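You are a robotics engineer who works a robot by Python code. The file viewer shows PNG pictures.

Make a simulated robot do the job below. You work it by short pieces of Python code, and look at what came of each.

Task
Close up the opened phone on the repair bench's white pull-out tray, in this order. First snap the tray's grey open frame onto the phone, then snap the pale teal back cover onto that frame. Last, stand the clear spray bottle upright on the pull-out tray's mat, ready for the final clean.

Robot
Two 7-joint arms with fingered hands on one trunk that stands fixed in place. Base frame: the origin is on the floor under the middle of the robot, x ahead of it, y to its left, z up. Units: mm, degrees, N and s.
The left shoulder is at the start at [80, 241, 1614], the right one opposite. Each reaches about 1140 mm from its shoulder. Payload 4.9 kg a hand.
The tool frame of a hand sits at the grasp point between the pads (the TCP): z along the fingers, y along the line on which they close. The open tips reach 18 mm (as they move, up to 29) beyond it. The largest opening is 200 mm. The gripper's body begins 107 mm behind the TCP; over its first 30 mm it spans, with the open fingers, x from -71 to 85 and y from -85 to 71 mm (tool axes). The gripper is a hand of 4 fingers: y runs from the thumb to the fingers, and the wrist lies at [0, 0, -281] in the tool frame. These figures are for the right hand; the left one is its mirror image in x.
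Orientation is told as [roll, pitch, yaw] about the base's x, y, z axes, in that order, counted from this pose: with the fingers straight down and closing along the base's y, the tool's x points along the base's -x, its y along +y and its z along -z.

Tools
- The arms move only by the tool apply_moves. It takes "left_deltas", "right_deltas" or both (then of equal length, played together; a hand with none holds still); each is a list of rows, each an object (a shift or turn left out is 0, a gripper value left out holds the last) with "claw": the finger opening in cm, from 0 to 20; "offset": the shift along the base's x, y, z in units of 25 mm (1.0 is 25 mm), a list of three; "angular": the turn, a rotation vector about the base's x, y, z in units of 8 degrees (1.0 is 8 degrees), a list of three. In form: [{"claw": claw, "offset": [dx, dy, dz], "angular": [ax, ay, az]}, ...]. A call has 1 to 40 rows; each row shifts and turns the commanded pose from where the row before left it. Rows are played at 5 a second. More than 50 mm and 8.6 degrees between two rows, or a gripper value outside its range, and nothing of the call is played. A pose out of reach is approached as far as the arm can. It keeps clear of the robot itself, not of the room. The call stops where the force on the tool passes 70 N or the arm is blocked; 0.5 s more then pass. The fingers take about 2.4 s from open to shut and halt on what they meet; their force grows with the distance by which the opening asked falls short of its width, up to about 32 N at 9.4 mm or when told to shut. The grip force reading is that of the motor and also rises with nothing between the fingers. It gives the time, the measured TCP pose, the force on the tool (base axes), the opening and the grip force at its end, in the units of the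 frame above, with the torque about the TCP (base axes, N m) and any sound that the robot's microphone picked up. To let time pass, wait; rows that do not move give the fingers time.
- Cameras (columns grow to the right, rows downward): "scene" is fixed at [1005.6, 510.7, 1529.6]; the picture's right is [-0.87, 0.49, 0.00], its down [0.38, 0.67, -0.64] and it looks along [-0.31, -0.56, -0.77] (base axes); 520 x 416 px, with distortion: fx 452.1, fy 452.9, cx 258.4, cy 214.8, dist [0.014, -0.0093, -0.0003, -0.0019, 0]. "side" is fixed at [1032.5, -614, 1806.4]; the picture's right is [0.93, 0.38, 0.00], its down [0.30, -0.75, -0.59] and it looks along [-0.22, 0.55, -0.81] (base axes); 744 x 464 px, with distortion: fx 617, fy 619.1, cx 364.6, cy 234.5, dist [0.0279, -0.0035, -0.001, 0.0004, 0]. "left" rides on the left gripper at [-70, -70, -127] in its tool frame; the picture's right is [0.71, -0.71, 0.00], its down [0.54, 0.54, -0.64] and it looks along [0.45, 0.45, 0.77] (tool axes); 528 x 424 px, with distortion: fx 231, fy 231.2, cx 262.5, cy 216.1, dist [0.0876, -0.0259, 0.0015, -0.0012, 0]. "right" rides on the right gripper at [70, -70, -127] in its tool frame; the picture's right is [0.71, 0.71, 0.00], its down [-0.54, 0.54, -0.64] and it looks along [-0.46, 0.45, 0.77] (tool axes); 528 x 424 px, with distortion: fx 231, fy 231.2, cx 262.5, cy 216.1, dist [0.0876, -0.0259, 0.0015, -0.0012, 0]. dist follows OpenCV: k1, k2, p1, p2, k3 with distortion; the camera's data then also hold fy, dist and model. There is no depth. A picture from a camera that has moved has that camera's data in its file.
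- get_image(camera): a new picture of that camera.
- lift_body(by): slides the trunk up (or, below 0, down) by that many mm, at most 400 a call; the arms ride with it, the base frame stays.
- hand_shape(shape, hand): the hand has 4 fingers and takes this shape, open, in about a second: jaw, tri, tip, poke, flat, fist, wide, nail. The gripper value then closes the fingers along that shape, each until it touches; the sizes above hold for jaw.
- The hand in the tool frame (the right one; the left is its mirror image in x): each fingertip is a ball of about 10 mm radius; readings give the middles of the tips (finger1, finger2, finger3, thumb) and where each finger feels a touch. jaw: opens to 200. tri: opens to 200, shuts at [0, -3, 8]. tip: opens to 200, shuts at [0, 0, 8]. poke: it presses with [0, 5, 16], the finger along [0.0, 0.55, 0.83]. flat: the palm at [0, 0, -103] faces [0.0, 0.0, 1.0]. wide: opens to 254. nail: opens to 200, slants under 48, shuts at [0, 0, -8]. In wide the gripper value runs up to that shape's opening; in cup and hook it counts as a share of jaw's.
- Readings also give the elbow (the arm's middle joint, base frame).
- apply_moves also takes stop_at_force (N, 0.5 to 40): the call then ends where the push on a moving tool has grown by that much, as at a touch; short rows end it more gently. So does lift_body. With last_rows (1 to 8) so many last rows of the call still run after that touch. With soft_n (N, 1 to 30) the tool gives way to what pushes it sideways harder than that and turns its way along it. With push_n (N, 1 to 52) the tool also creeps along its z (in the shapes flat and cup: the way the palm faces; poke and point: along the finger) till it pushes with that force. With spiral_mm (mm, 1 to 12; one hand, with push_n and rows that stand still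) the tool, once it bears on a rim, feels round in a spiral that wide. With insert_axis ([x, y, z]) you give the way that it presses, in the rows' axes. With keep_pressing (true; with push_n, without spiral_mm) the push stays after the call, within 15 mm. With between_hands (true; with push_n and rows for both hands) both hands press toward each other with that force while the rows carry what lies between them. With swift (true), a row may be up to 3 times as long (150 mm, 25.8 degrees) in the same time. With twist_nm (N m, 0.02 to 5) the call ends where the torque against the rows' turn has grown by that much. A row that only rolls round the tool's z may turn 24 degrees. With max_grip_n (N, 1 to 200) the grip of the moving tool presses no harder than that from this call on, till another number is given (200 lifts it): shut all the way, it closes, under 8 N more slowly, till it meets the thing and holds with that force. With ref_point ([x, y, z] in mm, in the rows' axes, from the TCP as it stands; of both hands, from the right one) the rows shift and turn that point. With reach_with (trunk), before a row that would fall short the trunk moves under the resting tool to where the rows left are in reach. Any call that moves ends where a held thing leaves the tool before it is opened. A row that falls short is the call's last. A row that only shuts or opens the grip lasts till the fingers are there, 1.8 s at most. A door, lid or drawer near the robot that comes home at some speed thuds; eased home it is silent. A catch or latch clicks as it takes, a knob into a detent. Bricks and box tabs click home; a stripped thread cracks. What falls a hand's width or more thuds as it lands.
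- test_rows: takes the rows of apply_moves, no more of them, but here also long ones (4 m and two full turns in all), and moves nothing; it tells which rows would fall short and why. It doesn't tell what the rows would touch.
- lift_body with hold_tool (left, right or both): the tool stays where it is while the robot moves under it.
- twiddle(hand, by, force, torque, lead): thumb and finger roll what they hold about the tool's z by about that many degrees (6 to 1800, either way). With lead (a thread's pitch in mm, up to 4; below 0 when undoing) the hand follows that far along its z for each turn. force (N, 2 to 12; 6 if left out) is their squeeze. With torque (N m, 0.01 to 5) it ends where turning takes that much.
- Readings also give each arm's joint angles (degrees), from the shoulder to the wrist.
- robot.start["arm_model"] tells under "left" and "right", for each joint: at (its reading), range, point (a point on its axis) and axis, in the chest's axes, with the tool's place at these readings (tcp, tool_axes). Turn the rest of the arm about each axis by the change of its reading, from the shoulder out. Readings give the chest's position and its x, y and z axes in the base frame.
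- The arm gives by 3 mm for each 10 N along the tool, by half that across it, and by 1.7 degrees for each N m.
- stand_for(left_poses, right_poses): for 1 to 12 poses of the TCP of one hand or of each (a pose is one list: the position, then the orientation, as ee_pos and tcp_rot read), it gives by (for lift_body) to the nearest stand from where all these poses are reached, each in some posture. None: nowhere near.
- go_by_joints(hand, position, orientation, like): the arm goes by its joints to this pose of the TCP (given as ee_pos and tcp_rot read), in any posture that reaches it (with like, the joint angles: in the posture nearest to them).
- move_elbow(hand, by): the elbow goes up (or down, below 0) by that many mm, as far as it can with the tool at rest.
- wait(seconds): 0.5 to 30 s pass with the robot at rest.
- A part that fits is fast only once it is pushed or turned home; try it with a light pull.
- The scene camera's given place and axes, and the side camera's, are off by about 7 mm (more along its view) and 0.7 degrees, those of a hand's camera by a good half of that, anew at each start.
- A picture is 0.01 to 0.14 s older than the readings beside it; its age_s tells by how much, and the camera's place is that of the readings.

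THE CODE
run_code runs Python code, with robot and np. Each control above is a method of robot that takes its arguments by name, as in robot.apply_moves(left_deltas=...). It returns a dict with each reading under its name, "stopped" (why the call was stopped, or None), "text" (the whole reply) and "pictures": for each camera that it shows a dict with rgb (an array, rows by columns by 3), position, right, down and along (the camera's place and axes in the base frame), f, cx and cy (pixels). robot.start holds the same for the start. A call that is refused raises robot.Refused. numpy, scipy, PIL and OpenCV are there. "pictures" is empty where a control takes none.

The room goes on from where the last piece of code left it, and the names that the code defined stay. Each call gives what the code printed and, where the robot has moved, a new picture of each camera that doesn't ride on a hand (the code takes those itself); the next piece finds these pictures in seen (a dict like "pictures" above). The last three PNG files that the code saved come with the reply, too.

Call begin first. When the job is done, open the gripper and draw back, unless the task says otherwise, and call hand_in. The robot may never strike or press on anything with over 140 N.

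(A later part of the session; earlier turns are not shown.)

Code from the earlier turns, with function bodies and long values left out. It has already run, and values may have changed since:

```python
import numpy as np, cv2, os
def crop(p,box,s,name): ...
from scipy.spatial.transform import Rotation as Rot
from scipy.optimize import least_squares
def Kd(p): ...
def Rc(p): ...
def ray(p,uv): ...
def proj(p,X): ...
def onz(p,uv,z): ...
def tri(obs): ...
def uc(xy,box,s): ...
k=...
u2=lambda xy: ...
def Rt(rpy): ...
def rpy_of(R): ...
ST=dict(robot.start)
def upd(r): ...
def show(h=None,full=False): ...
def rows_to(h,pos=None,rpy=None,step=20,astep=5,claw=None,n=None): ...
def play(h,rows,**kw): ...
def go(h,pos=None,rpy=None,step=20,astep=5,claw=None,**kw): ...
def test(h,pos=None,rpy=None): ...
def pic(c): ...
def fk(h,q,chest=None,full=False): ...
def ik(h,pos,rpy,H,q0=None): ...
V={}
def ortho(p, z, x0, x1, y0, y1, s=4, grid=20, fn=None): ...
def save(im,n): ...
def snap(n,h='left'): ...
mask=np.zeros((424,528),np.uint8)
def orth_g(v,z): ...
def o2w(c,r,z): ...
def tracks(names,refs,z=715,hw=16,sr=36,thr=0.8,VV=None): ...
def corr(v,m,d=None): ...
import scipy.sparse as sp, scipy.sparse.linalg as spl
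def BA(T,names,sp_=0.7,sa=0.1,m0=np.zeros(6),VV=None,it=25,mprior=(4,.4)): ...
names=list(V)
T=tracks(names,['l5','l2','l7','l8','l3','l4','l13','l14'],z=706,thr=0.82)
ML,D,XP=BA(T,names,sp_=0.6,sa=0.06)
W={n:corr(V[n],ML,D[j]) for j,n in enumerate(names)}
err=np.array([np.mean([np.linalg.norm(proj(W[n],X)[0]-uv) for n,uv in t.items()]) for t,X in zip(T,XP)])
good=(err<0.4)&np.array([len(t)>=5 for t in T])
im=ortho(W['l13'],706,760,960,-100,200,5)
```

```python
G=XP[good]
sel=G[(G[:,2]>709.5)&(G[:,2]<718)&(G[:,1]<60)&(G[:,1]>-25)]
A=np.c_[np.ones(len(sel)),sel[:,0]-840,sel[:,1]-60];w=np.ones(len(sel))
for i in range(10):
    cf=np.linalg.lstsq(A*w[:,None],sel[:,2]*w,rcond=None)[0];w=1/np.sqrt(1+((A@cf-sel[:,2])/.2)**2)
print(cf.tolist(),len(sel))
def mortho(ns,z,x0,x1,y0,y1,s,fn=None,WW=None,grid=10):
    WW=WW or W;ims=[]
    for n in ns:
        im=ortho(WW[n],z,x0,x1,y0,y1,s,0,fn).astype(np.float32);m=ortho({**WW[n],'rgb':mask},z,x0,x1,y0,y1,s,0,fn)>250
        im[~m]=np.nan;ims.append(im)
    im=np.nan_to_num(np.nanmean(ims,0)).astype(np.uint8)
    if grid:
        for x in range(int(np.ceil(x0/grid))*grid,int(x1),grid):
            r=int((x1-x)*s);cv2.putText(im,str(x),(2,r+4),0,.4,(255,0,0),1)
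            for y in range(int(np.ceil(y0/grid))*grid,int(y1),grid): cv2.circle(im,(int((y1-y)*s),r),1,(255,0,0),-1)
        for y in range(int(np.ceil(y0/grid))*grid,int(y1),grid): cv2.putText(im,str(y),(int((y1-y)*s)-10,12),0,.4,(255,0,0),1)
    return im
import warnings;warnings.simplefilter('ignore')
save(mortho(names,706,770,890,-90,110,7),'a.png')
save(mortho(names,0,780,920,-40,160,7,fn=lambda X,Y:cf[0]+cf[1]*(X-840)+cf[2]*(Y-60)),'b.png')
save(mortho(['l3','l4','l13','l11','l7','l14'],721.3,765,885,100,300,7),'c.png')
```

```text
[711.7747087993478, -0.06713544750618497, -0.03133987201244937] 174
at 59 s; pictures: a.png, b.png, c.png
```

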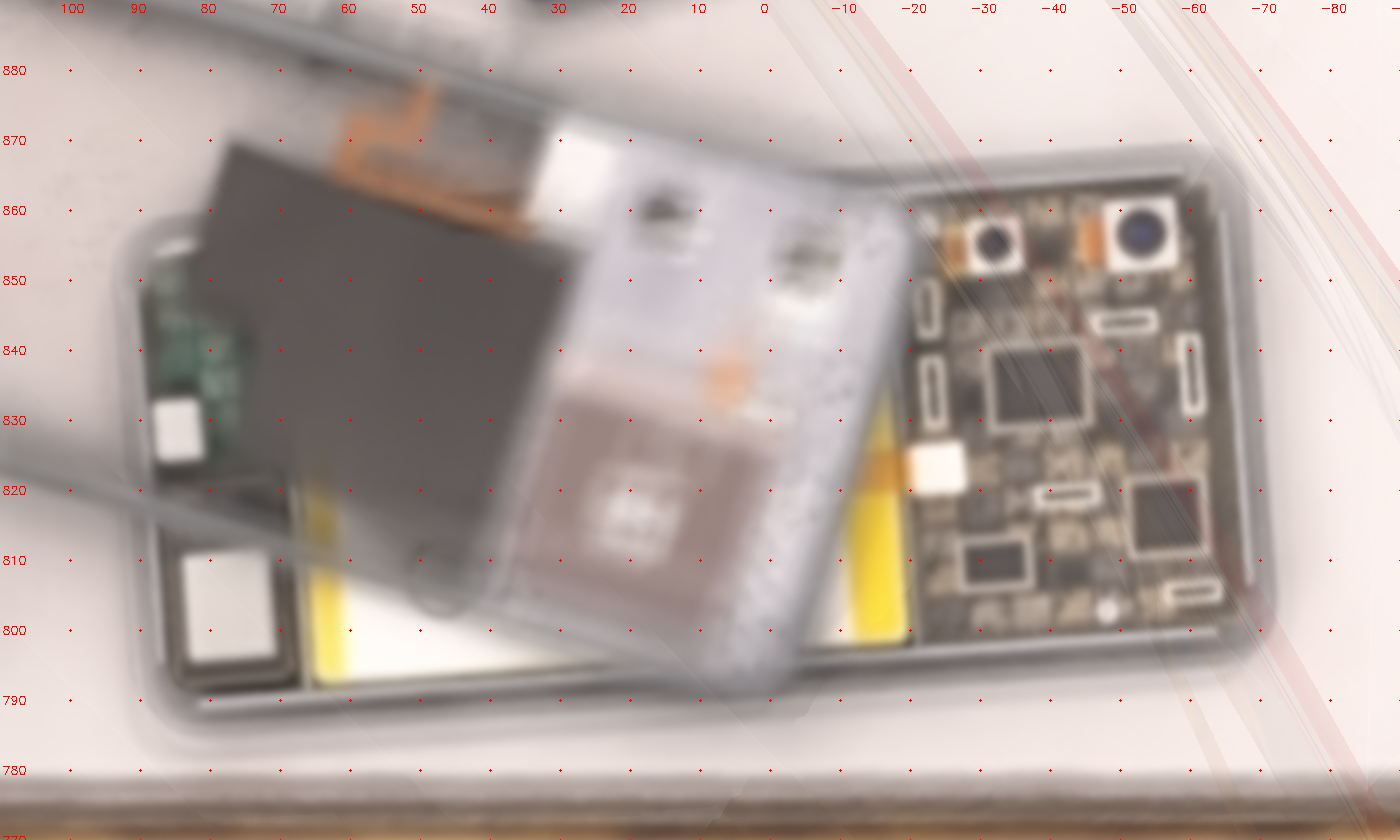

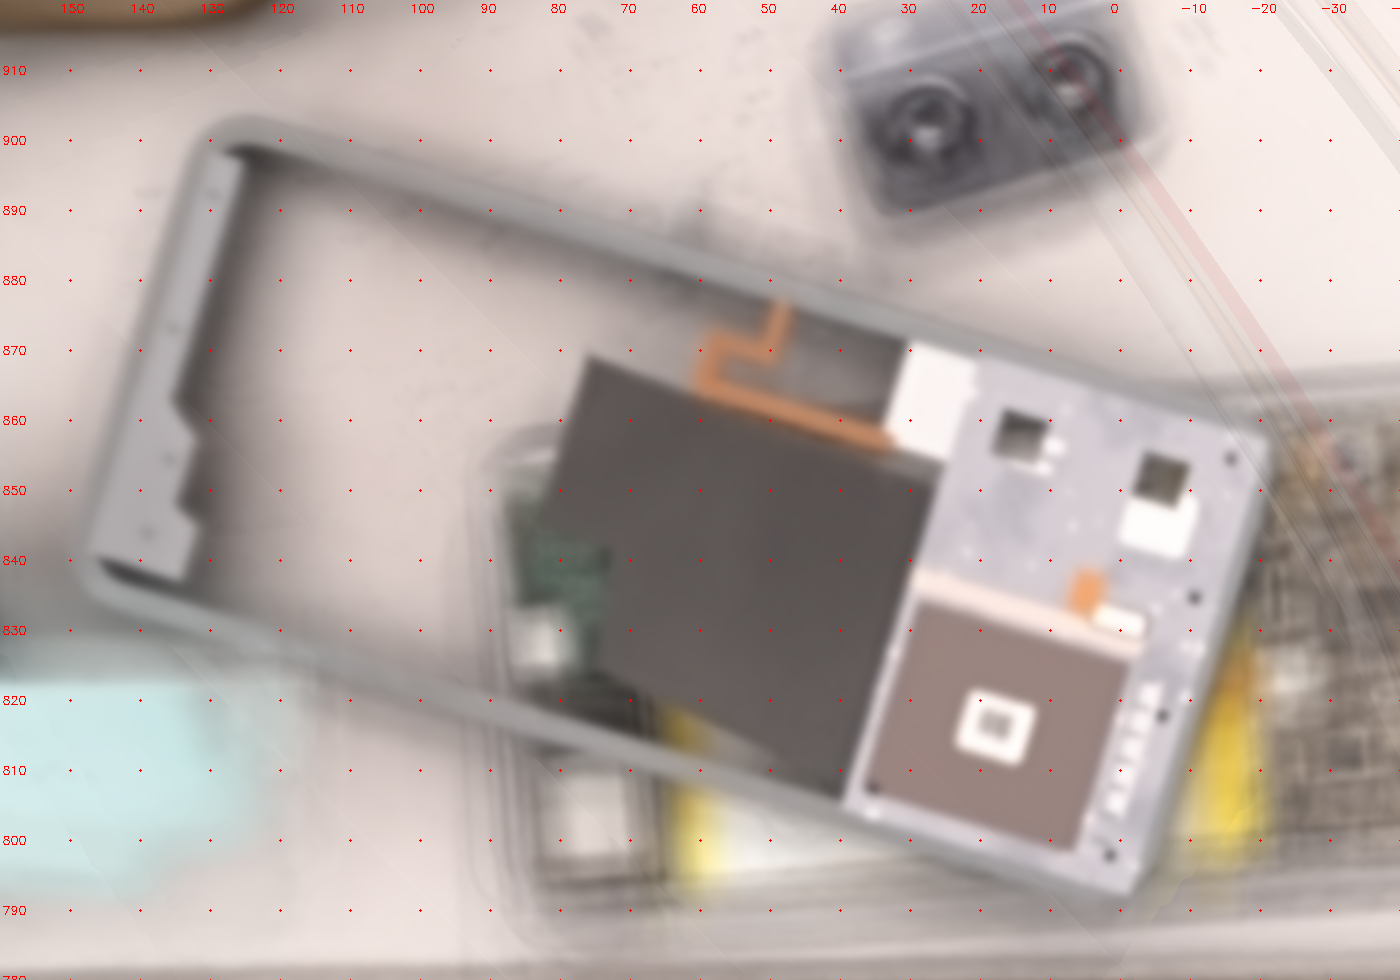

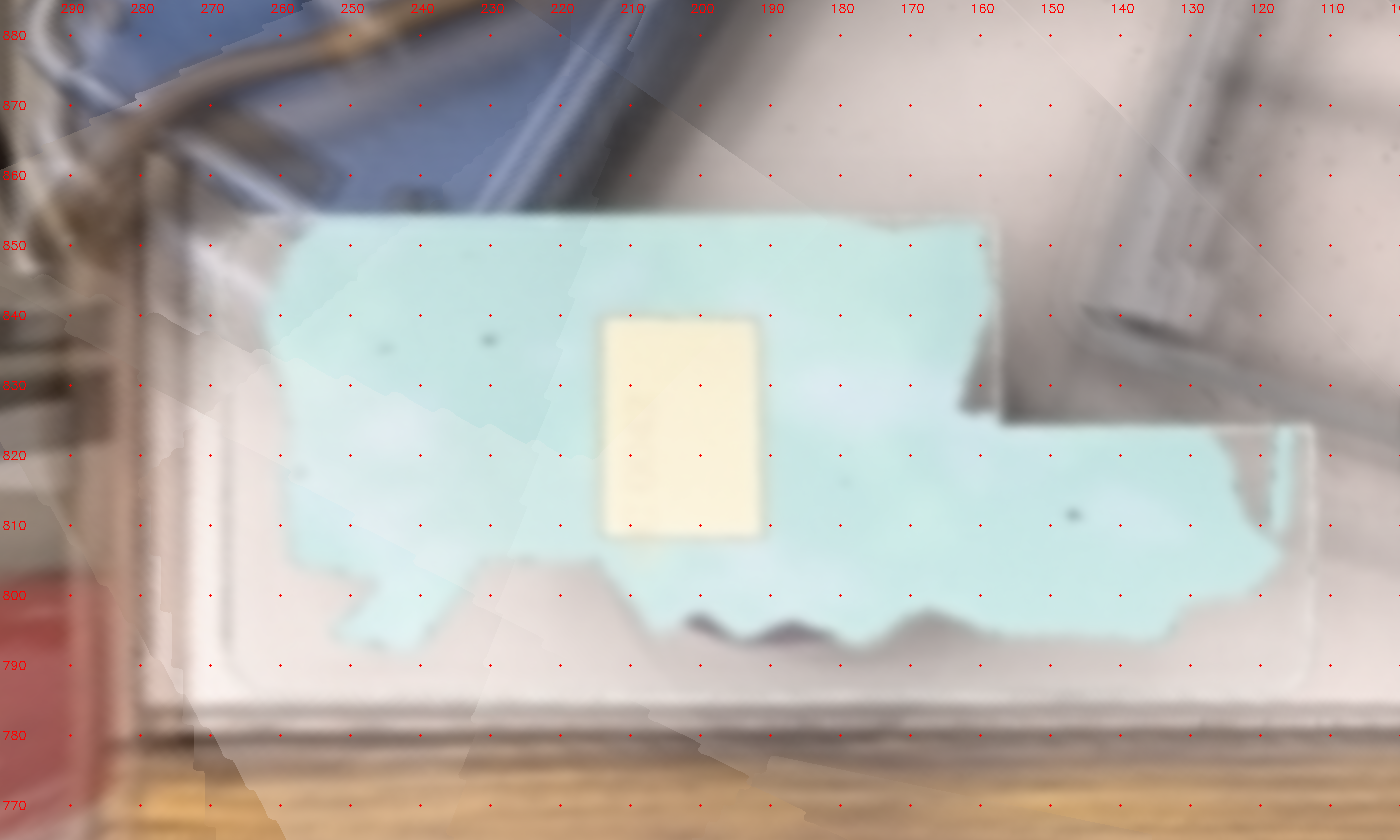

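```python
go('left',[790,40,830],[0,0,-90]); show('left')
def claw(h,w,n=2,**kw):
    r=upd(robot.apply_moves(**{h+'_deltas':[{'claw':w/10}]+[{}]*(n-1)},**kw)); return r
ims=[]
for sh in ('tri','tip','nail','jaw'):
    upd(robot.hand_shape(shape=sh,hand='left')); print(sh,ST['left_fingertips'])
    for w in (160,100,72,40):
        claw('left',w); print('  ',w,ST['left_gripper_width'],ST['left_fingertips'])
        if w==72: ims.append(pic('left')['rgb'])
save(np.vstack([np.hstack(ims[:2]),np.hstack(ims[2:])]),'a.png')
```

```text
left pos [788.9, 41.0, 830.1] rot [-0.1, 0.0, -89.7] F [0.0, 0.1, -0.5] M [0.02, 0.02, 0.02] w 199.7 gf 0.0 elb [447.7, 271.4, 1027.3] q [9.5, 51.9, -49.1, 70.1, 38.1, -105.8, 38.3]
t 64.5 stopped None chest [5.7, -0.8, 1286.7]
tri [[-110.1, -0.2, 8.4], [-0.1, 109.7, 8.3], [109.5, 0.6, 7.4], [0.4, -109.5, 7.9]]
   160 154.3 [[-89.4, 0.4, 7.8], [-0.3, 88.5, 8.3], [89.4, 0.8, 7.6], [-0.9, -90.5, 8.2]]
   100 97.9 [[-57.8, 0.0, 8.2], [-0.3, 57.8, 8.8], [58.2, 0.1, 7.4], [-0.6, -59.9, 8.4]]
   72 70.8 [[-44.5, 0.0, 8.4], [0.1, 44.8, 7.9], [45.6, 0.1, 8.0], [0.4, -45.3, 7.0]]
   40 40.3 [[-28.1, -0.5, 8.0], [-0.6, 27.9, 8.2], [27.7, -0.1, 7.8], [-0.2, -28.9, 7.3]]
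tip [[-138.1, 0.3, -5.9], [-0.5, 109.7, 9.0], [137.9, 1.0, -5.7], [-0.3, -107.9, 9.1]]
   160 158.8 [[-146.2, 0.3, -13.4], [-0.2, 90.4, 8.0], [145.5, -0.5, -13.5], [-0.3, -89.1, 7.7]]
   100 99.6 [[-144.7, -0.1, -11.5], [-0.4, 59.3, 7.8], [146.6, -0.1, -12.8], [-0.4, -61.0, 7.9]]
   72 73.6 [[-137.6, 0.7, -5.8], [0.4, 45.2, 7.6], [143.7, -0.6, -10.7], [-0.2, -46.2, 7.3]]
   40 39.7 [[-145.4, 0.3, -13.3], [0.7, 30.0, 7.4], [143.2, 0.1, -10.6], [0.3, -29.3, 8.1]]
nail [[-145.6, 0.4, -12.6], [-0.1, 109.5, 9.6], [145.5, -0.4, -14.5], [0.4, -110.7, 8.7]]
   160 155.5 [[-143.4, -0.6, -10.5], [-0.1, 89.5, 8.3], [145.5, -0.4, -14.5], [0.1, -88.9, 7.7]]
   100 98.8 [[-146.0, 0.2, -13.1], [0.4, 59.2, 7.7], [145.6, -0.4, -13.3], [0.0, -60.2, 9.2]]
   72 71.8 [[-145.9, 0.2, -14.1], [0.3, 45.9, 8.7], [143.5, -0.4, -11.8], [0.4, -46.2, 7.6]]
   40 40.6 [[-145.3, -0.6, -13.1], [0.3, 29.6, -7.9], [137.1, -0.1, -6.6], [-0.3, -29.4, -8.7]]
jaw [[-110.5, 0.4, 7.7], [0.5, 107.5, 8.6], [111.2, -0.3, 7.0], [0.2, -107.8, 8.4]]
   160 157.5 [[-89.6, -0.4, 7.7], [0.0, 89.2, 8.2], [89.0, 0.1, 7.5], [-0.4, -90.4, 8.1]]
   100 99.3 [[-59.1, -0.6, 8.0], [-0.8, 59.3, 7.6], [58.7, 0.6, 8.1], [-0.2, -59.8, 8.1]]
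   72 71.4 [[-45.1, 0.1, 7.5], [0.4, 44.5, 7.5], [45.0, -0.2, 7.8], [-0.4, -45.0, 8.3]]
   40 39.0 [[-28.0, -0.1, 6.8], [0.4, 28.0, 7.2], [27.8, 0.1, 7.4], [0.7, -28.8, 7.8]]
at 94 s; pictures: scene, side, a.png
```

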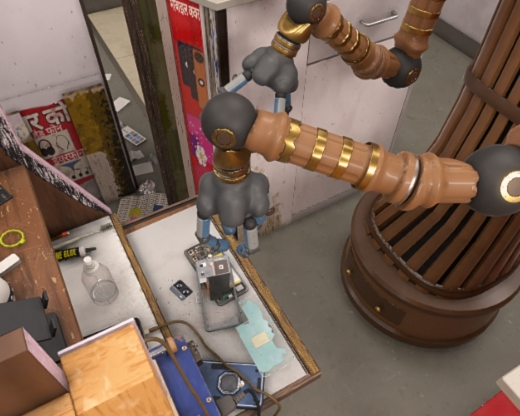

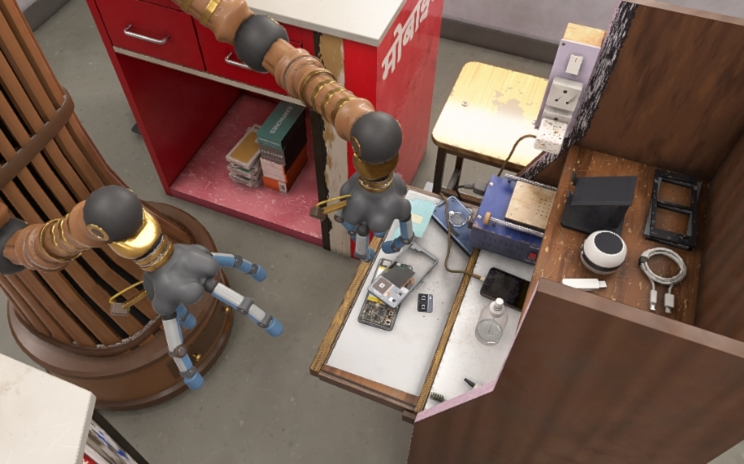

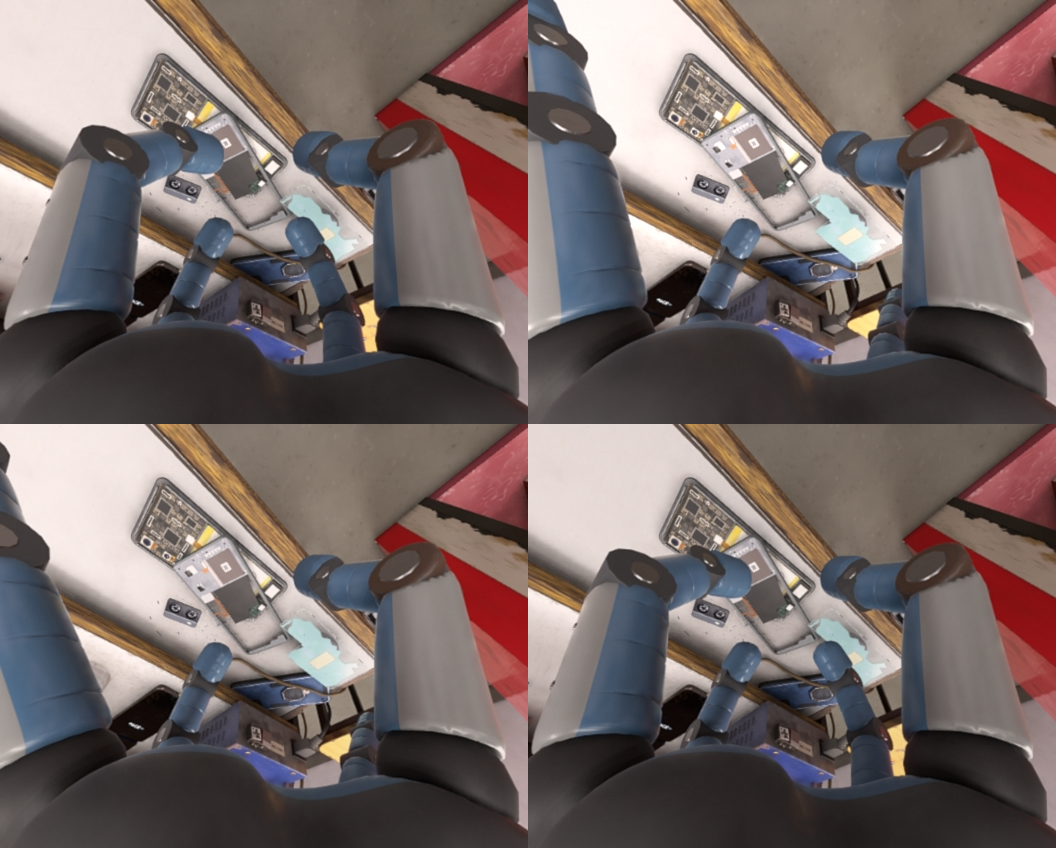

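```python
claw('left',24)
go('left',[850,-118,750],[0,0,-107]); show('left'); snap('m1')
r=play('left',[{'offset':[0,0,-2/25]}]*20,stop_at_force=2.5); show('left'); print(r['text'])
upd(robot.wait(seconds=0.6)); show('left'); snap('m2')
print(V['m2']['position'],V['m2']['position']-Rt(ST['left_tcp_rot'])@np.array([-70,-70,-127]))
go('left',[850,-118,780],[0,0,-107])
crop(V['m2'],(0,0,528,424),2,'a.png')
crop(V['l9'],(80,160,300,340),5,'b.png')
crop(V['l10'],(60,60,420,320),4,'c.png')
```

```text
left pos [843.3, -94.8, 763.0] rot [-0.1, 0.0, -104.3] F [-0.3, -0.5, -0.1] M [-0.01, -0.01, 0.0] w 23.5 gf 0.0 elb [474.5, 71.0, 1162.2] q [-19.9, 69.5, -42.7, 11.7, 40.4, -78.1, 13.7]
t 98.1 stopped None chest [5.3, -1.2, 1289.4]
left pos [838.4, -95.5, 747.1] rot [-0.1, 0.1, -104.3] F [-0.3, 0.7, 0.3] M [0.01, 0.01, -0.03] w 23.5 gf 0.2 elb [469.6, 60.8, 1156.7] q [-20.9, 69.2, -40.5, 9.7, 38.5, -76.4, 13.0]
t 101.2 stopped None chest [5.3, -1.0, 1287.2]
t: 101.2
left_ee_pos: [838.4, -95.5, 747.1]
left_tcp_rot: [-0.1, 0.1, -104.3]
left_ft_force: [-0.3, 0.7, 0.3]
left_moment: [0.01, 0.01, -0.03]
left_gripper_width: 23.5
left_finger_force: 0.2
left_shape: jaw
left_fingertips: [[-22.6, 0.1, 8.0], [-0.1, 20.5, 8.2], [20.6, 0.0, 7.4], [0.6, -21.5, 8.0]]
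left_joint angles: [-20.9, 69.2, -40.5, 9.7, 38.5, -76.4, 13.0]
left_elbow: [469.6, 60.8, 1156.7]
left hand out of reach, approached as far as the arm can: row 10 (row 10: the arm is stretched; short by 4.0 mm and 0.0 degrees)
right_ee_pos: [620.0, -232.6, 847.8]
right_tcp_rot: [0.0, -30.0, 0.0]
right_ft_force: [0.8, -0.7, 0.1]
right_moment: [0.02, 0.03, 0.01]
right_gripper_width: 200.1
right_finger_force: 0.0
right_shape: jaw
right_fingertips: [[109.3, 0.1, 8.1], [-0.2, 108.7, 8.3], [-109.3, -0.1, 8.3], [-0.3, -110.1, 8.1]]
right_joint angles: [1.6, 2.9, -3.2, 129.9, -0.8, -102.4, -88.7]
right_elbow: [143.1, -237.2, 842.3]
left joints allow a turn about the tool's z of: [180.0, -160.0]
trunk travel left (down, up): [-308.0, 532.0]
chest position: [5.3, -1.0, 1287.2]
chest axes: [[1.0, 0.0, -0.0044], [0.0, 1.0, 0.0012], [0.0044, -0.0012, 1.0]]
left pos [838.4, -95.5, 747.1] rot [-0.1, 0.0, -104.3] F [0.8, 0.0, -0.2] M [0.0, 0.0, -0.02] w 23.5 gf 0.0 elb [469.6, 60.8, 1156.7] q [-20.9, 69.2, -40.5, 9.7, 38.5, -76.4, 13.0]
t 101.8 stopped None chest [5.3, -0.9, 1287.2]
[ 753.3 -144.9  871.7] [838.2 -94.3 744.6]
at 103 s; pictures: scene, side, a.png, b.png, c.png
```

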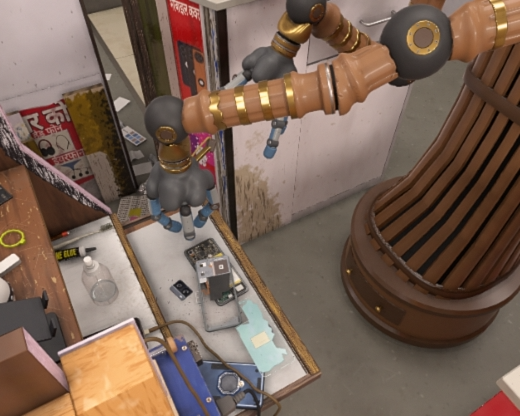

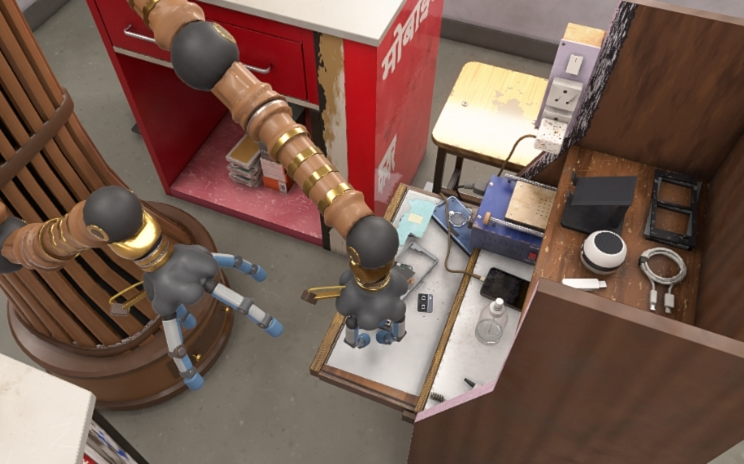

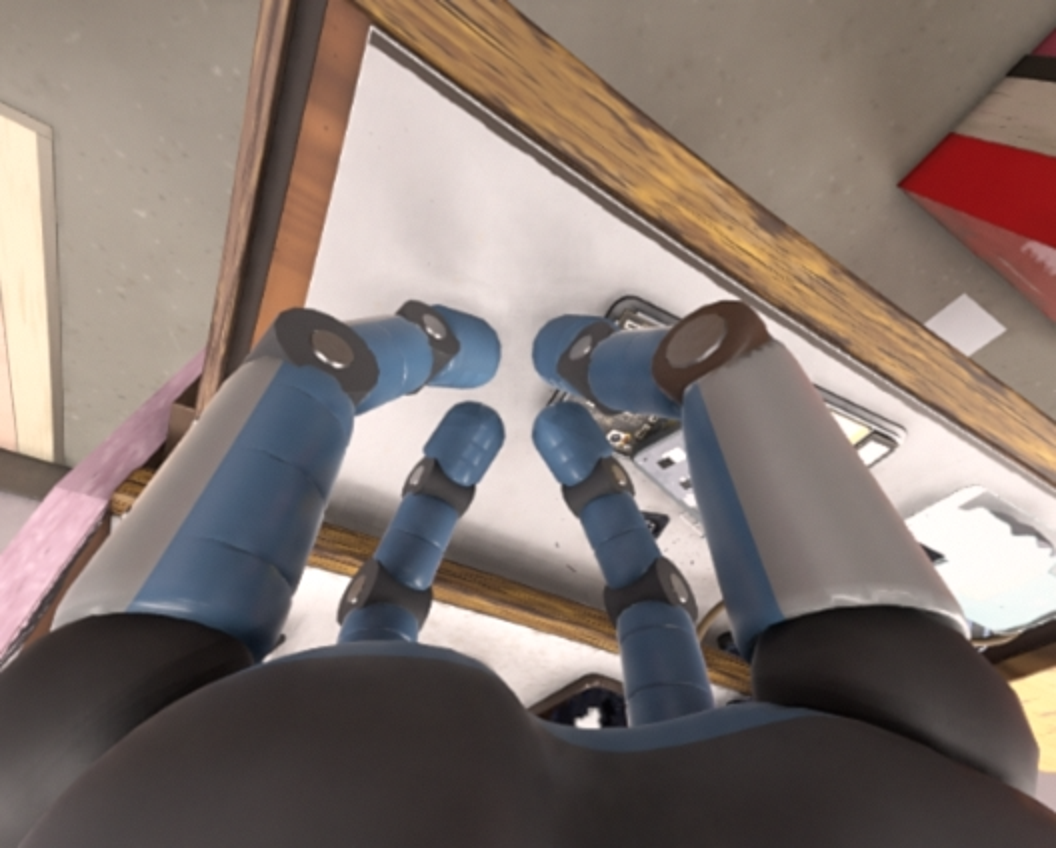

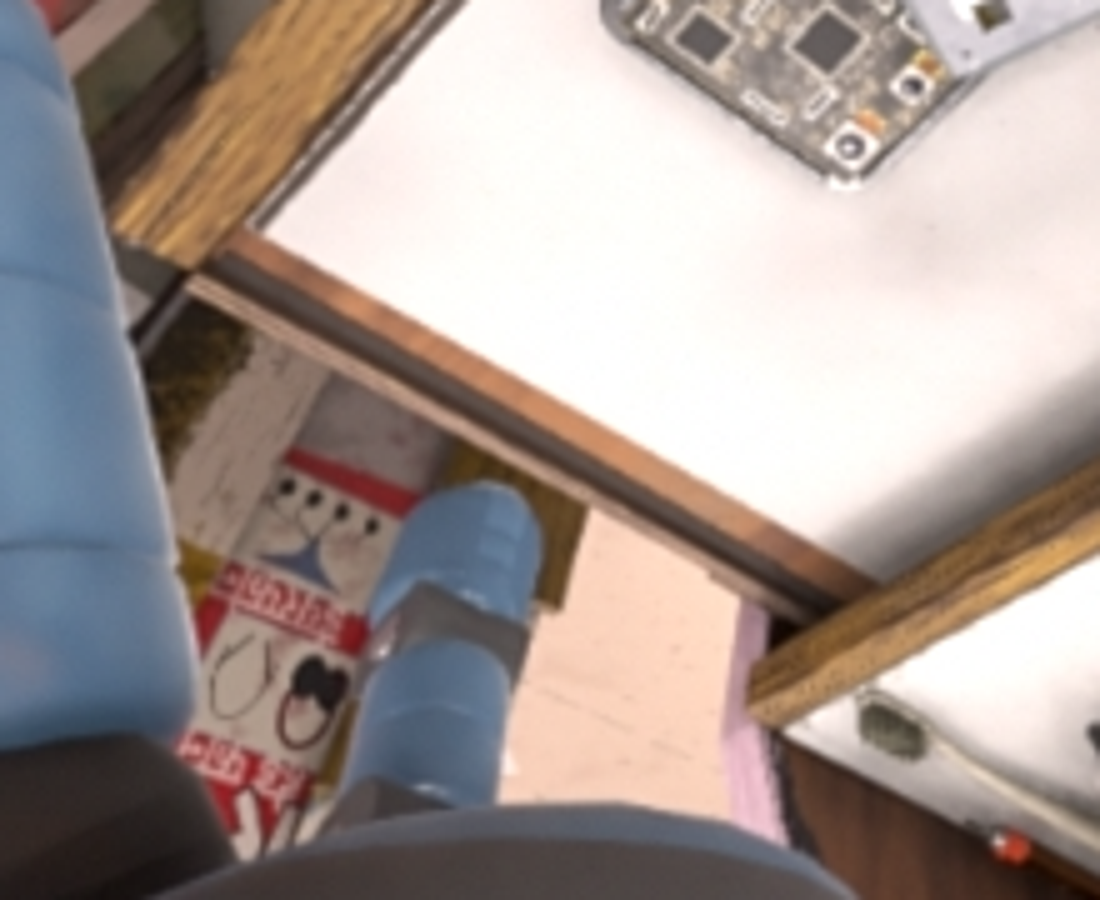

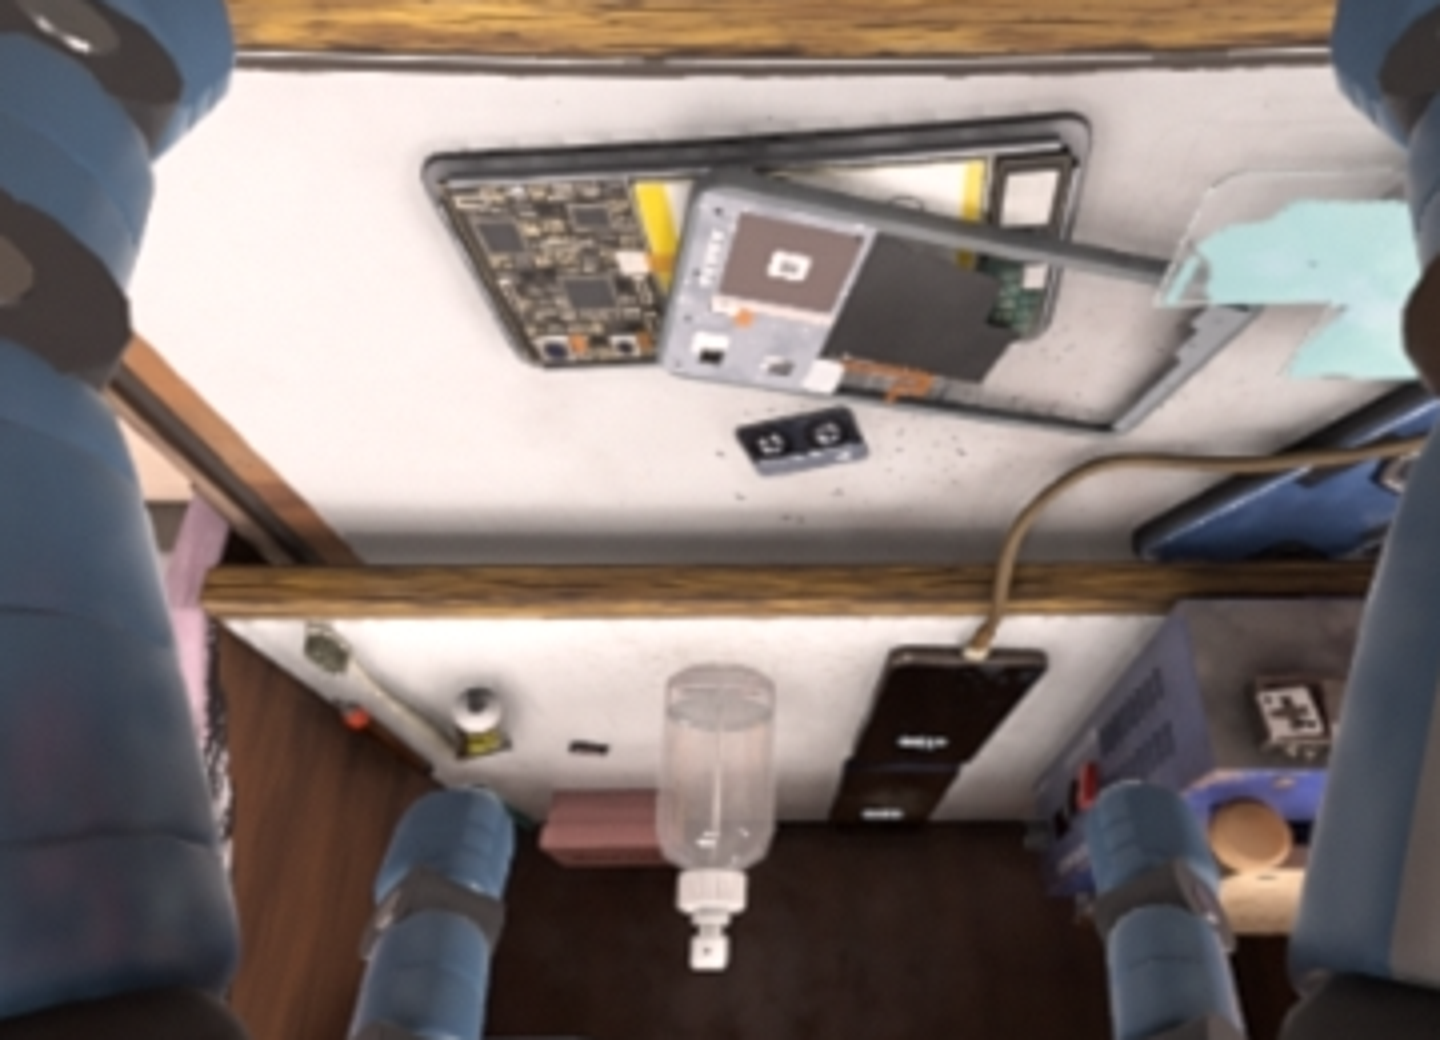

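```python
def play(h,rows,**kw):
    r=None
    for i in range(0,len(rows),40):
        r=upd(robot.apply_moves(**{h+'_deltas':rows[i:i+40]},**kw))
        for l in r['text'].split('\n'):
            k=l.split(':')[0]
            if k not in r and 'joints allow' not in l: print('  >>',l)
            elif k in r and any(s in k for s in('sound','touch','heard')): print('  >>',l)
        if r['stopped']: print('STOPPED',r['stopped']); break
    return r
go('left',[820,10,800],[0,0,-107])
go('right',[590,-250,860],[0,-35,0])
r=upd(robot.lift_body(by=-35,hold_tool='left')); show()
print('rail',tri([(W['l9'],uc((190,280),(80,160),5)),(corr(V['m2'],ML),uc((262,-5),(0,0),2))]))
upd(robot.hand_shape(shape='tip',hand='left')); claw('left',86)
C=np.array([846.6,63.6]);a=np.radians(16.9);U=np.array([np.sin(a),np.cos(a),0]);Vv=np.array([np.cos(a),-np.sin(a),0])
fz=lambda x,y:cf[0]+cf[1]*(x-840)+cf[2]*(y-60)
gp=np.r_[C,0]-36*U; gp[2]=fz(*gp[:2]); print('grip pt',gp)
Rg=Rot.from_rotvec(U*np.radians(3.2)).as_matrix()@Rt([0,0,-106.9]); print(Rg[:,1],Rg[:,0],rpy_of(Rg))
tg=gp-8*Rg[:,2]; print('tcp',tg)
go('left',tg+[0,0,45],rpy_of(Rg)); snap('g1'); show('left'); print(ST['left_fingertips'])
crop(V['g1'],(0,0,528,424),2,'a.png')
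```

```text
left pos [816.8, 11.0, 801.7] rot [-0.1, -0.1, -107.2] F [0.5, 0.4, -0.4] M [-0.01, 0.0, -0.02] w 23.5 gf 0.1 elb [467.2, 234.8, 1025.6] q [3.3, 55.5, -45.2, 60.4, 36.8, -102.8, 18.8]
right pos [591.3, -248.7, 824.3] rot [0.3, -35.1, -0.1] F [0.1, -0.3, -0.2] M [0.04, -0.02, 0.01] w 200.1 gf 0.0 elb [94.5, -241.0, 805.8] q [2.3, -3.4, -0.9, 136.4, 0.8, -97.6, -90.9]
t 107.2 stopped None chest [5.0, -0.7, 1253.6]
rail (array([ 777.1, -200.6,  705. ]), [4.6775468906391175, 4.677546890638876])
grip pt [836.1  29.2 713. ]
[ 1.  -0.3 -0.1] [0.3 1.  0. ] [  -3.2    0.  -106.9]
tcp [836.6  29.  721. ]
left pos [837.1, 31.2, 766.4] rot [-3.1, -0.1, -106.8] F [0.7, 0.4, -0.8] M [0.04, -0.02, -0.04] w 84.7 gf 0.2 elb [478.1, 213.8, 1047.6] q [0.4, 58.6, -44.4, 46.7, 37.6, -97.8, 13.6]
t 112.7 stopped None chest [5.0, -0.6, 1253.7]
[[-145.6, 0.2, -13.0], [0.1, 52.7, 8.1], [146.5, -0.3, -13.4], [0.0, -53.4, 7.8]]
at 113 s; pictures: scene, side, a.png
```

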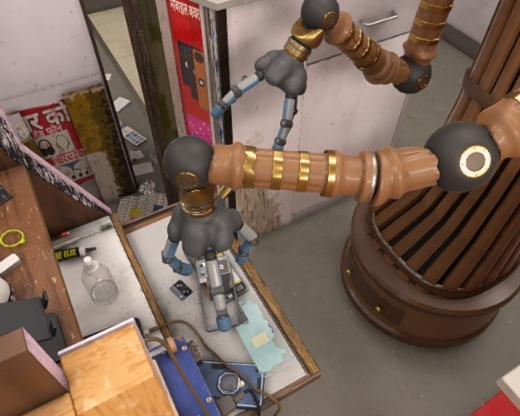

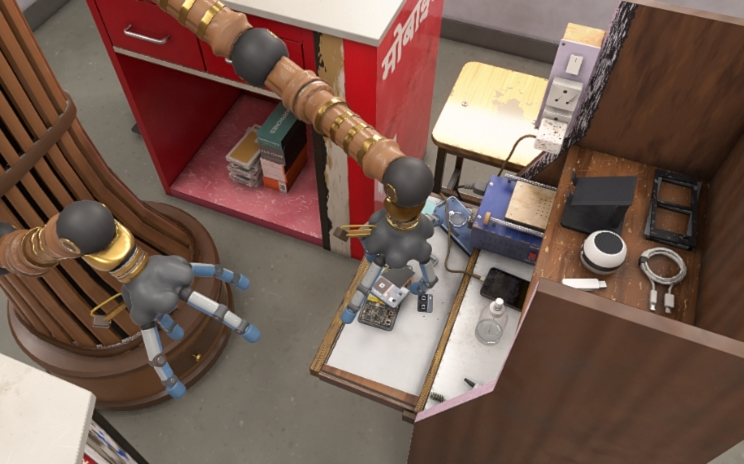

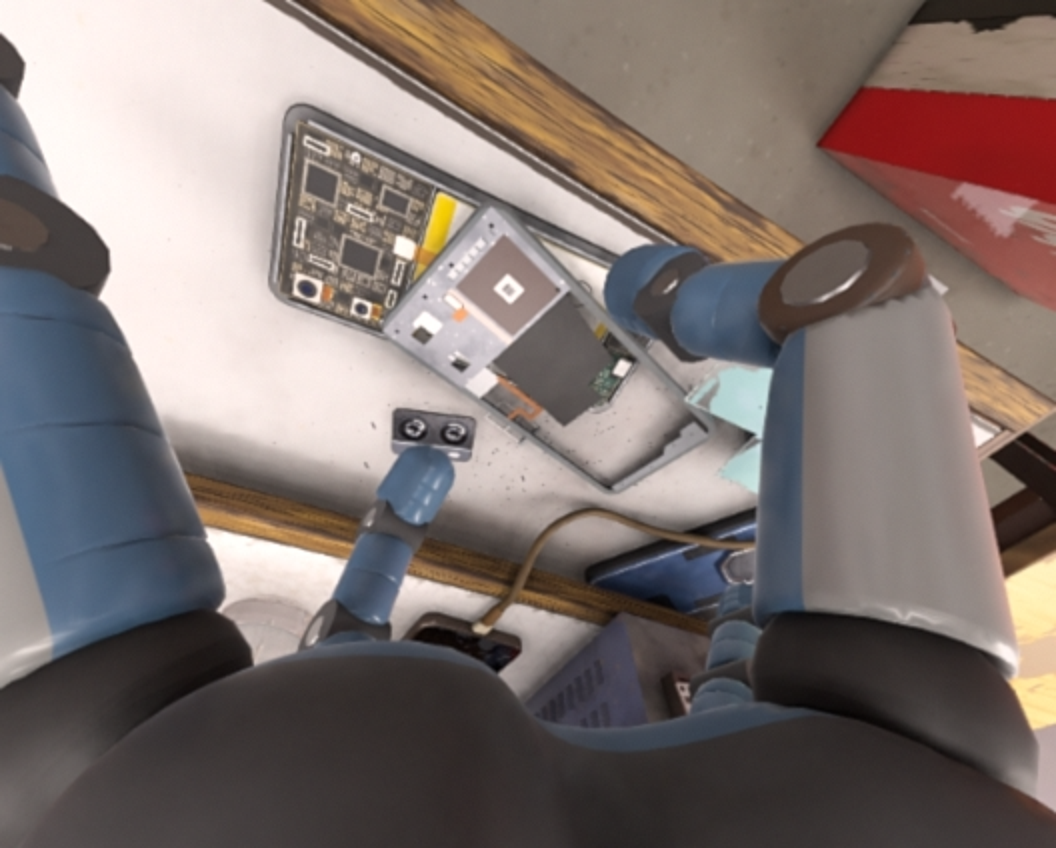

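```python
def mk(R,p): M=np.eye(4);M[:3,:3]=R;M[:3,3]=p;return M
def ap(M,X): return np.atleast_2d(X)@M[:3,:3].T+M[:3,3]
Rz=lambda d:Rot.from_euler('z',d,degrees=True).as_matrix()
nrm=np.array([-cf[1],-cf[2],1]);nrm/=np.linalg.norm(nrm);ey=U+np.array([0,0,cf[1]*U[0]+cf[2]*U[1]]);ey/=np.linalg.norm(ey)
PO={'frame':mk(np.c_[np.cross(ey,nrm),ey,nrm],[*C,fz(*C)]),'phone':mk(Rz(4.09),[827.7,11.0,700]),'cover':mk(Rz(0),[819.3,190.3,721.3]),'world':np.eye(4)}
PO0={k:v.copy() for k,v in PO.items()}
def patch(v,M,x,hw,s=3,gray=None):
    g=(np.arange(-hw,hw+1))/s;A,B=np.meshgrid(g,g)
    uv=proj(v,ap(M,np.stack([x[0]+A.ravel(),x[1]+B.ravel(),np.full(A.size,x[2])],1))).astype(np.float32)
    if 'gray' not in v: v['gray']=cv2.cvtColor(v['rgb'],cv2.COLOR_RGB2GRAY).astype(np.float32)
    return cv2.remap(v['gray'],uv[:,0].reshape(A.shape),uv[:,1].reshape(A.shape),cv2.INTER_CUBIC)
HW=14
def mkfeat(M,x,ns,WW=None):
    WW=WW or W;ps=[patch(WW[n],M,x,HW) for n in ns];ps=[(p-p.mean())/(p.std()+1e-6) for p in ps]
    m=np.mean(ps,0);return (np.array(x,float),m.astype(np.float32),float(m.std()))
MOD={k:[] for k in PO}
for t,X,g in zip(T,XP,good):
    if not g: continue
    f=ap(np.linalg.inv(PO['frame']),X)[0];p=ap(np.linalg.inv(PO['phone']),X)[0]
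    if abs(f[0])<33 and abs(f[1])<77 and abs(f[2])<1 and (f[1]<-38 or f[1]>66): k='frame';x=f
    elif abs(p[0])<30 and (-74<p[1]<-36 or(p[1]>50 and p[1]<76 and p[0]<-22)) and 4<p[2]<8: k='phone';x=p
    elif X[2]<703 and abs(f[0])>50 and abs(p[0])>45: k='world';x=X
    else: continue
    if any(np.linalg.norm(x-m[0])<3 for m in MOD[k]): continue
    ft=mkfeat(PO[k],x,list(t))
    if ft[2]>0.85: MOD[k].append(ft)
for x in ([12.6,-10,0],):pass
inv=np.linalg.inv
for X in ([869,76],[864,60],[871,58.5],[856,33],[870,49],[845.5,132],[858,132],[838,134],[840,146],[898,127],[835,29]):
    f=ap(inv(PO['frame']),[X[0],X[1],fz(*X)])[0];MOD['frame'].append(mkfeat(PO['frame'],f,['l2','l5','l7','l8','l13','l14','l12','l6']))
for X in ([839.6,214],[839.6,191.5],[808.5,214],[808.5,191.5],[836.4,230],[811.5,146.5],[824.5,157],[854,159],[806,117],[795,177],[805,215],[804,231],[793,241],[805,257],[853,256],[795,134],[824,126],[795,251]):
    MOD['cover'].append(mkfeat(PO['cover'],ap(inv(PO['cover']),[*X,721.3])[0],['l3','l4','l13']))
print({k:len(v) for k,v in MOD.items()},[round(m[2],2) for m in MOD['cover']],[round(m[2],2) for m in MOD['frame'][-11:]])
def dM(M,d): return mk(Rot.from_rotvec(d[3:],degrees=True).as_matrix()@M[:3,:3],M[:3,3]+d[:3])
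def match(v,k,M,sr,thr=0.7):
    out=[]
    for x,t,_ in MOD[k]:
        uv=proj(v,ap(M,x))[0]
        if not(8<uv[0]<520 and 8<uv[1]<416): continue
        rr=cv2.matchTemplate(patch(v,M,x,HW+sr),t,cv2.TM_CCOEFF_NORMED);_,mx,_,(a,b)=cv2.minMaxLoc(rr)
        if mx<thr or a in(0,2*sr) or b in(0,2*sr): continue
        da=.5*(rr[b,a-1]-rr[b,a+1])/(rr[b,a-1]-2*mx+rr[b,a+1]);db=.5*(rr[b-1,a]-rr[b+1,a])/(rr[b-1,a]-2*mx+rr[b+1,a])
        out.append((x,proj(v,ap(M,x+np.array([a-sr+da,b-sr+db,0])/3))[0]))
    return out
def locate(vs,k,M0,sig=(10,10,10,10,10,10),srs=(24,12,6,5),thr=0.7,verbose=True):
    if isinstance(vs,dict): vs=[vs]
    d=np.zeros(6)
    for sr in srs:
        ms=[match(v,k,dM(M0,d),sr,thr) for v in vs]
        if sum(map(len,ms))<3: print('too few');return dM(M0,d)
        def f(d): return np.concatenate([((proj(v,ap(dM(M0,d),np.array([m[0] for m in mm])))-np.array([m[1] for m in mm]))/.25).ravel() for v,mm in zip(vs,ms) if mm]+[d/np.array(sig)])
        s=least_squares(f,d,loss='cauchy',f_scale=max(1.5,sr/3));d=s.x
    M=dM(M0,d)
    if verbose:
        sd=np.sqrt(np.diag(inv(s.jac.T@s.jac)));print(k,'n',[len(m) for m in ms],'res',round(np.median(abs(s.fun[:-6]))*.25,2),desc(M),'sd',np.array2string(sd,precision=2))
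    return M
def desc(M): return np.array2string(np.r_[M[:3,3],Rot.from_matrix(M[:3,:3]).as_euler('xyz',degrees=True)],precision=2)
CAM={'left':(np.array([-70,-70,-127.]),None)}
_R=np.mean([Rt(V[n]['rot']).T@Rc(V[n]).T for n in V if 'rot' in V[n]],0);uu,_,vv=np.linalg.svd(_R);RCT=uu@vv
def tool_of(v): # tool pose that belongs to a raw picture
    R=Rc(v).T@RCT.T;return mk(R,v['position']-R@np.array([-70,-70,-127.]))
v=corr(V['g1'],ML)
for k in('phone','frame','cover'): print(desc(PO[k]));locate(v,k,PO[k])
print(tool_of(V['g1'])[:3,3],V['g1']['tcp'])
```

```text
{'frame': 48, 'phone': 71, 'cover': 18, 'world': 18} [0.98, 0.94, 0.99, 0.97, 0.96, 0.94, 0.99, 0.96, 0.85, 0.98, 0.98, 0.87, 0.93, 0.86, 0.77, 0.64, 0.98, 0.9] [0.99, 0.96, 0.76, 0.99, 0.63, 0.97, 0.96, 0.98, 0.96, 0.98, 1.0]
[827.7   11.   700.     0.     0.     4.09]
phone n [68] res 0.05 [828.11  12.03 699.47  -0.18  -0.17   4.09] sd [0.15 0.07 0.54 0.39 0.33 0.07]
[846.6   63.6  711.22  -2.84   3.15 -17.06]
frame n [44] res 0.06 [846.58  64.61 711.58  -2.95   3.37 -16.99] sd [0.11 0.07 0.23 0.12 0.22 0.05]
[819.3 190.3 721.3   0.    0.    0. ]
cover n [3] res 0.03 [821.05 196.64 719.54   5.29   6.94   1.19] sd [1.9  5.61 6.71 1.71 8.18 0.19]
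[837.3  31.6 765. ] [837.1  31.2 766.4]
at 113 s; pictures: none, as the robot has not moved
```

```python
def rel(h,d=(0,0,0),rv=(0,0,0),step=10,astep=3,**kw):
    d=np.array(d,float);rv=np.array(rv,float)
    n=int(max(1,np.ceil(np.linalg.norm(d)/step),np.ceil(np.linalg.norm(rv)/astep)))
    return play(h,[{'offset':(d/n/25).tolist(),'angular':(rv/n/8).tolist()}]*n,**kw)
def truecam(name,ref='phone',verbose=True):
    v=corr(V[name],ML);M=locate(v,ref,PO[ref],sig=(3,3,3,.08,.08,.08),verbose=verbose)
    E=PO[ref]@inv(M)  # correction of the world
    w=dict(v);w['position']=ap(E,v['position'])[0];w['right'],w['down'],w['along']=(E[:3,:3]@Rc(v).T).T
    W[name]=w;Tt=E@tool_of(V[name]);W[name]['T']=Tt
    if verbose: print('true tcp',Tt[:3,3],np.array2string(rpy_of(Tt[:3,:3]),precision=2))
    return w,Tt
w,Tt=truecam('g1')
rel('left',tg+[0,0,12]-Tt[:3,3],stop_at_force=3,step=5); snap('g2'); w,Tt=truecam('g2');show('left')
rel('left',tg+[0,0,1]-Tt[:3,3],stop_at_force=2,step=1.5); snap('g3'); w,Tt=truecam('g3');show('left'); locate(w,'frame',PO['frame'])
crop(V['g3'],(60,30,460,330),3,'a.png')
```

```text
phone n [68] res 0.05 [828.04  12.07 699.78  -0.01  -0.01   4.09] sd [0.1  0.04 0.25 0.08 0.08 0.05]
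true tcp [837.   30.5 765.3] [  -3.28   -0.06 -106.84]
phone n [68] res 0.07 [828.77  12.77 699.2   -0.02  -0.01   4.05] sd [0.1  0.04 0.2  0.08 0.08 0.05]
true tcp [835.4  29.1 733.3] [  -3.19   -0.13 -106.83]
left pos [835.0, 28.8, 734.3] rot [-3.1, -0.1, -106.8] F [-0.2, 0.3, -0.1] M [0.0, -0.02, 0.01] w 84.7 gf 0.0 elb [473.5, 205.9, 1039.5] q [-0.8, 57.7, -44.3, 43.2, 36.9, -94.3, 12.5]
t 115.5 stopped None chest [5.0, -0.7, 1253.7]
phone n [68] res 0.07 [827.99  12.04 700.42  -0.02   0.01   4.08] sd [0.09 0.04 0.18 0.08 0.08 0.05]
true tcp [836.7  29.3 722. ] [  -3.17   -0.16 -106.84]
left pos [836.1, 27.6, 722.6] rot [-3.1, -0.1, -106.8] F [-0.3, -0.5, -0.2] M [-0.06, -0.01, 0.0] w 84.7 gf 0.1 elb [474.0, 203.1, 1042.2] q [-1.4, 57.8, -44.2, 41.1, 36.8, -92.7, 11.8]
t 118.0 stopped None chest [5.0, -0.7, 1253.7]
frame n [45] res 0.09 [846.33  63.55 711.36  -2.96   3.4  -17.  ] sd [0.1  0.06 0.15 0.08 0.16 0.05]
at 118 s; pictures: scene, side, a.png
```

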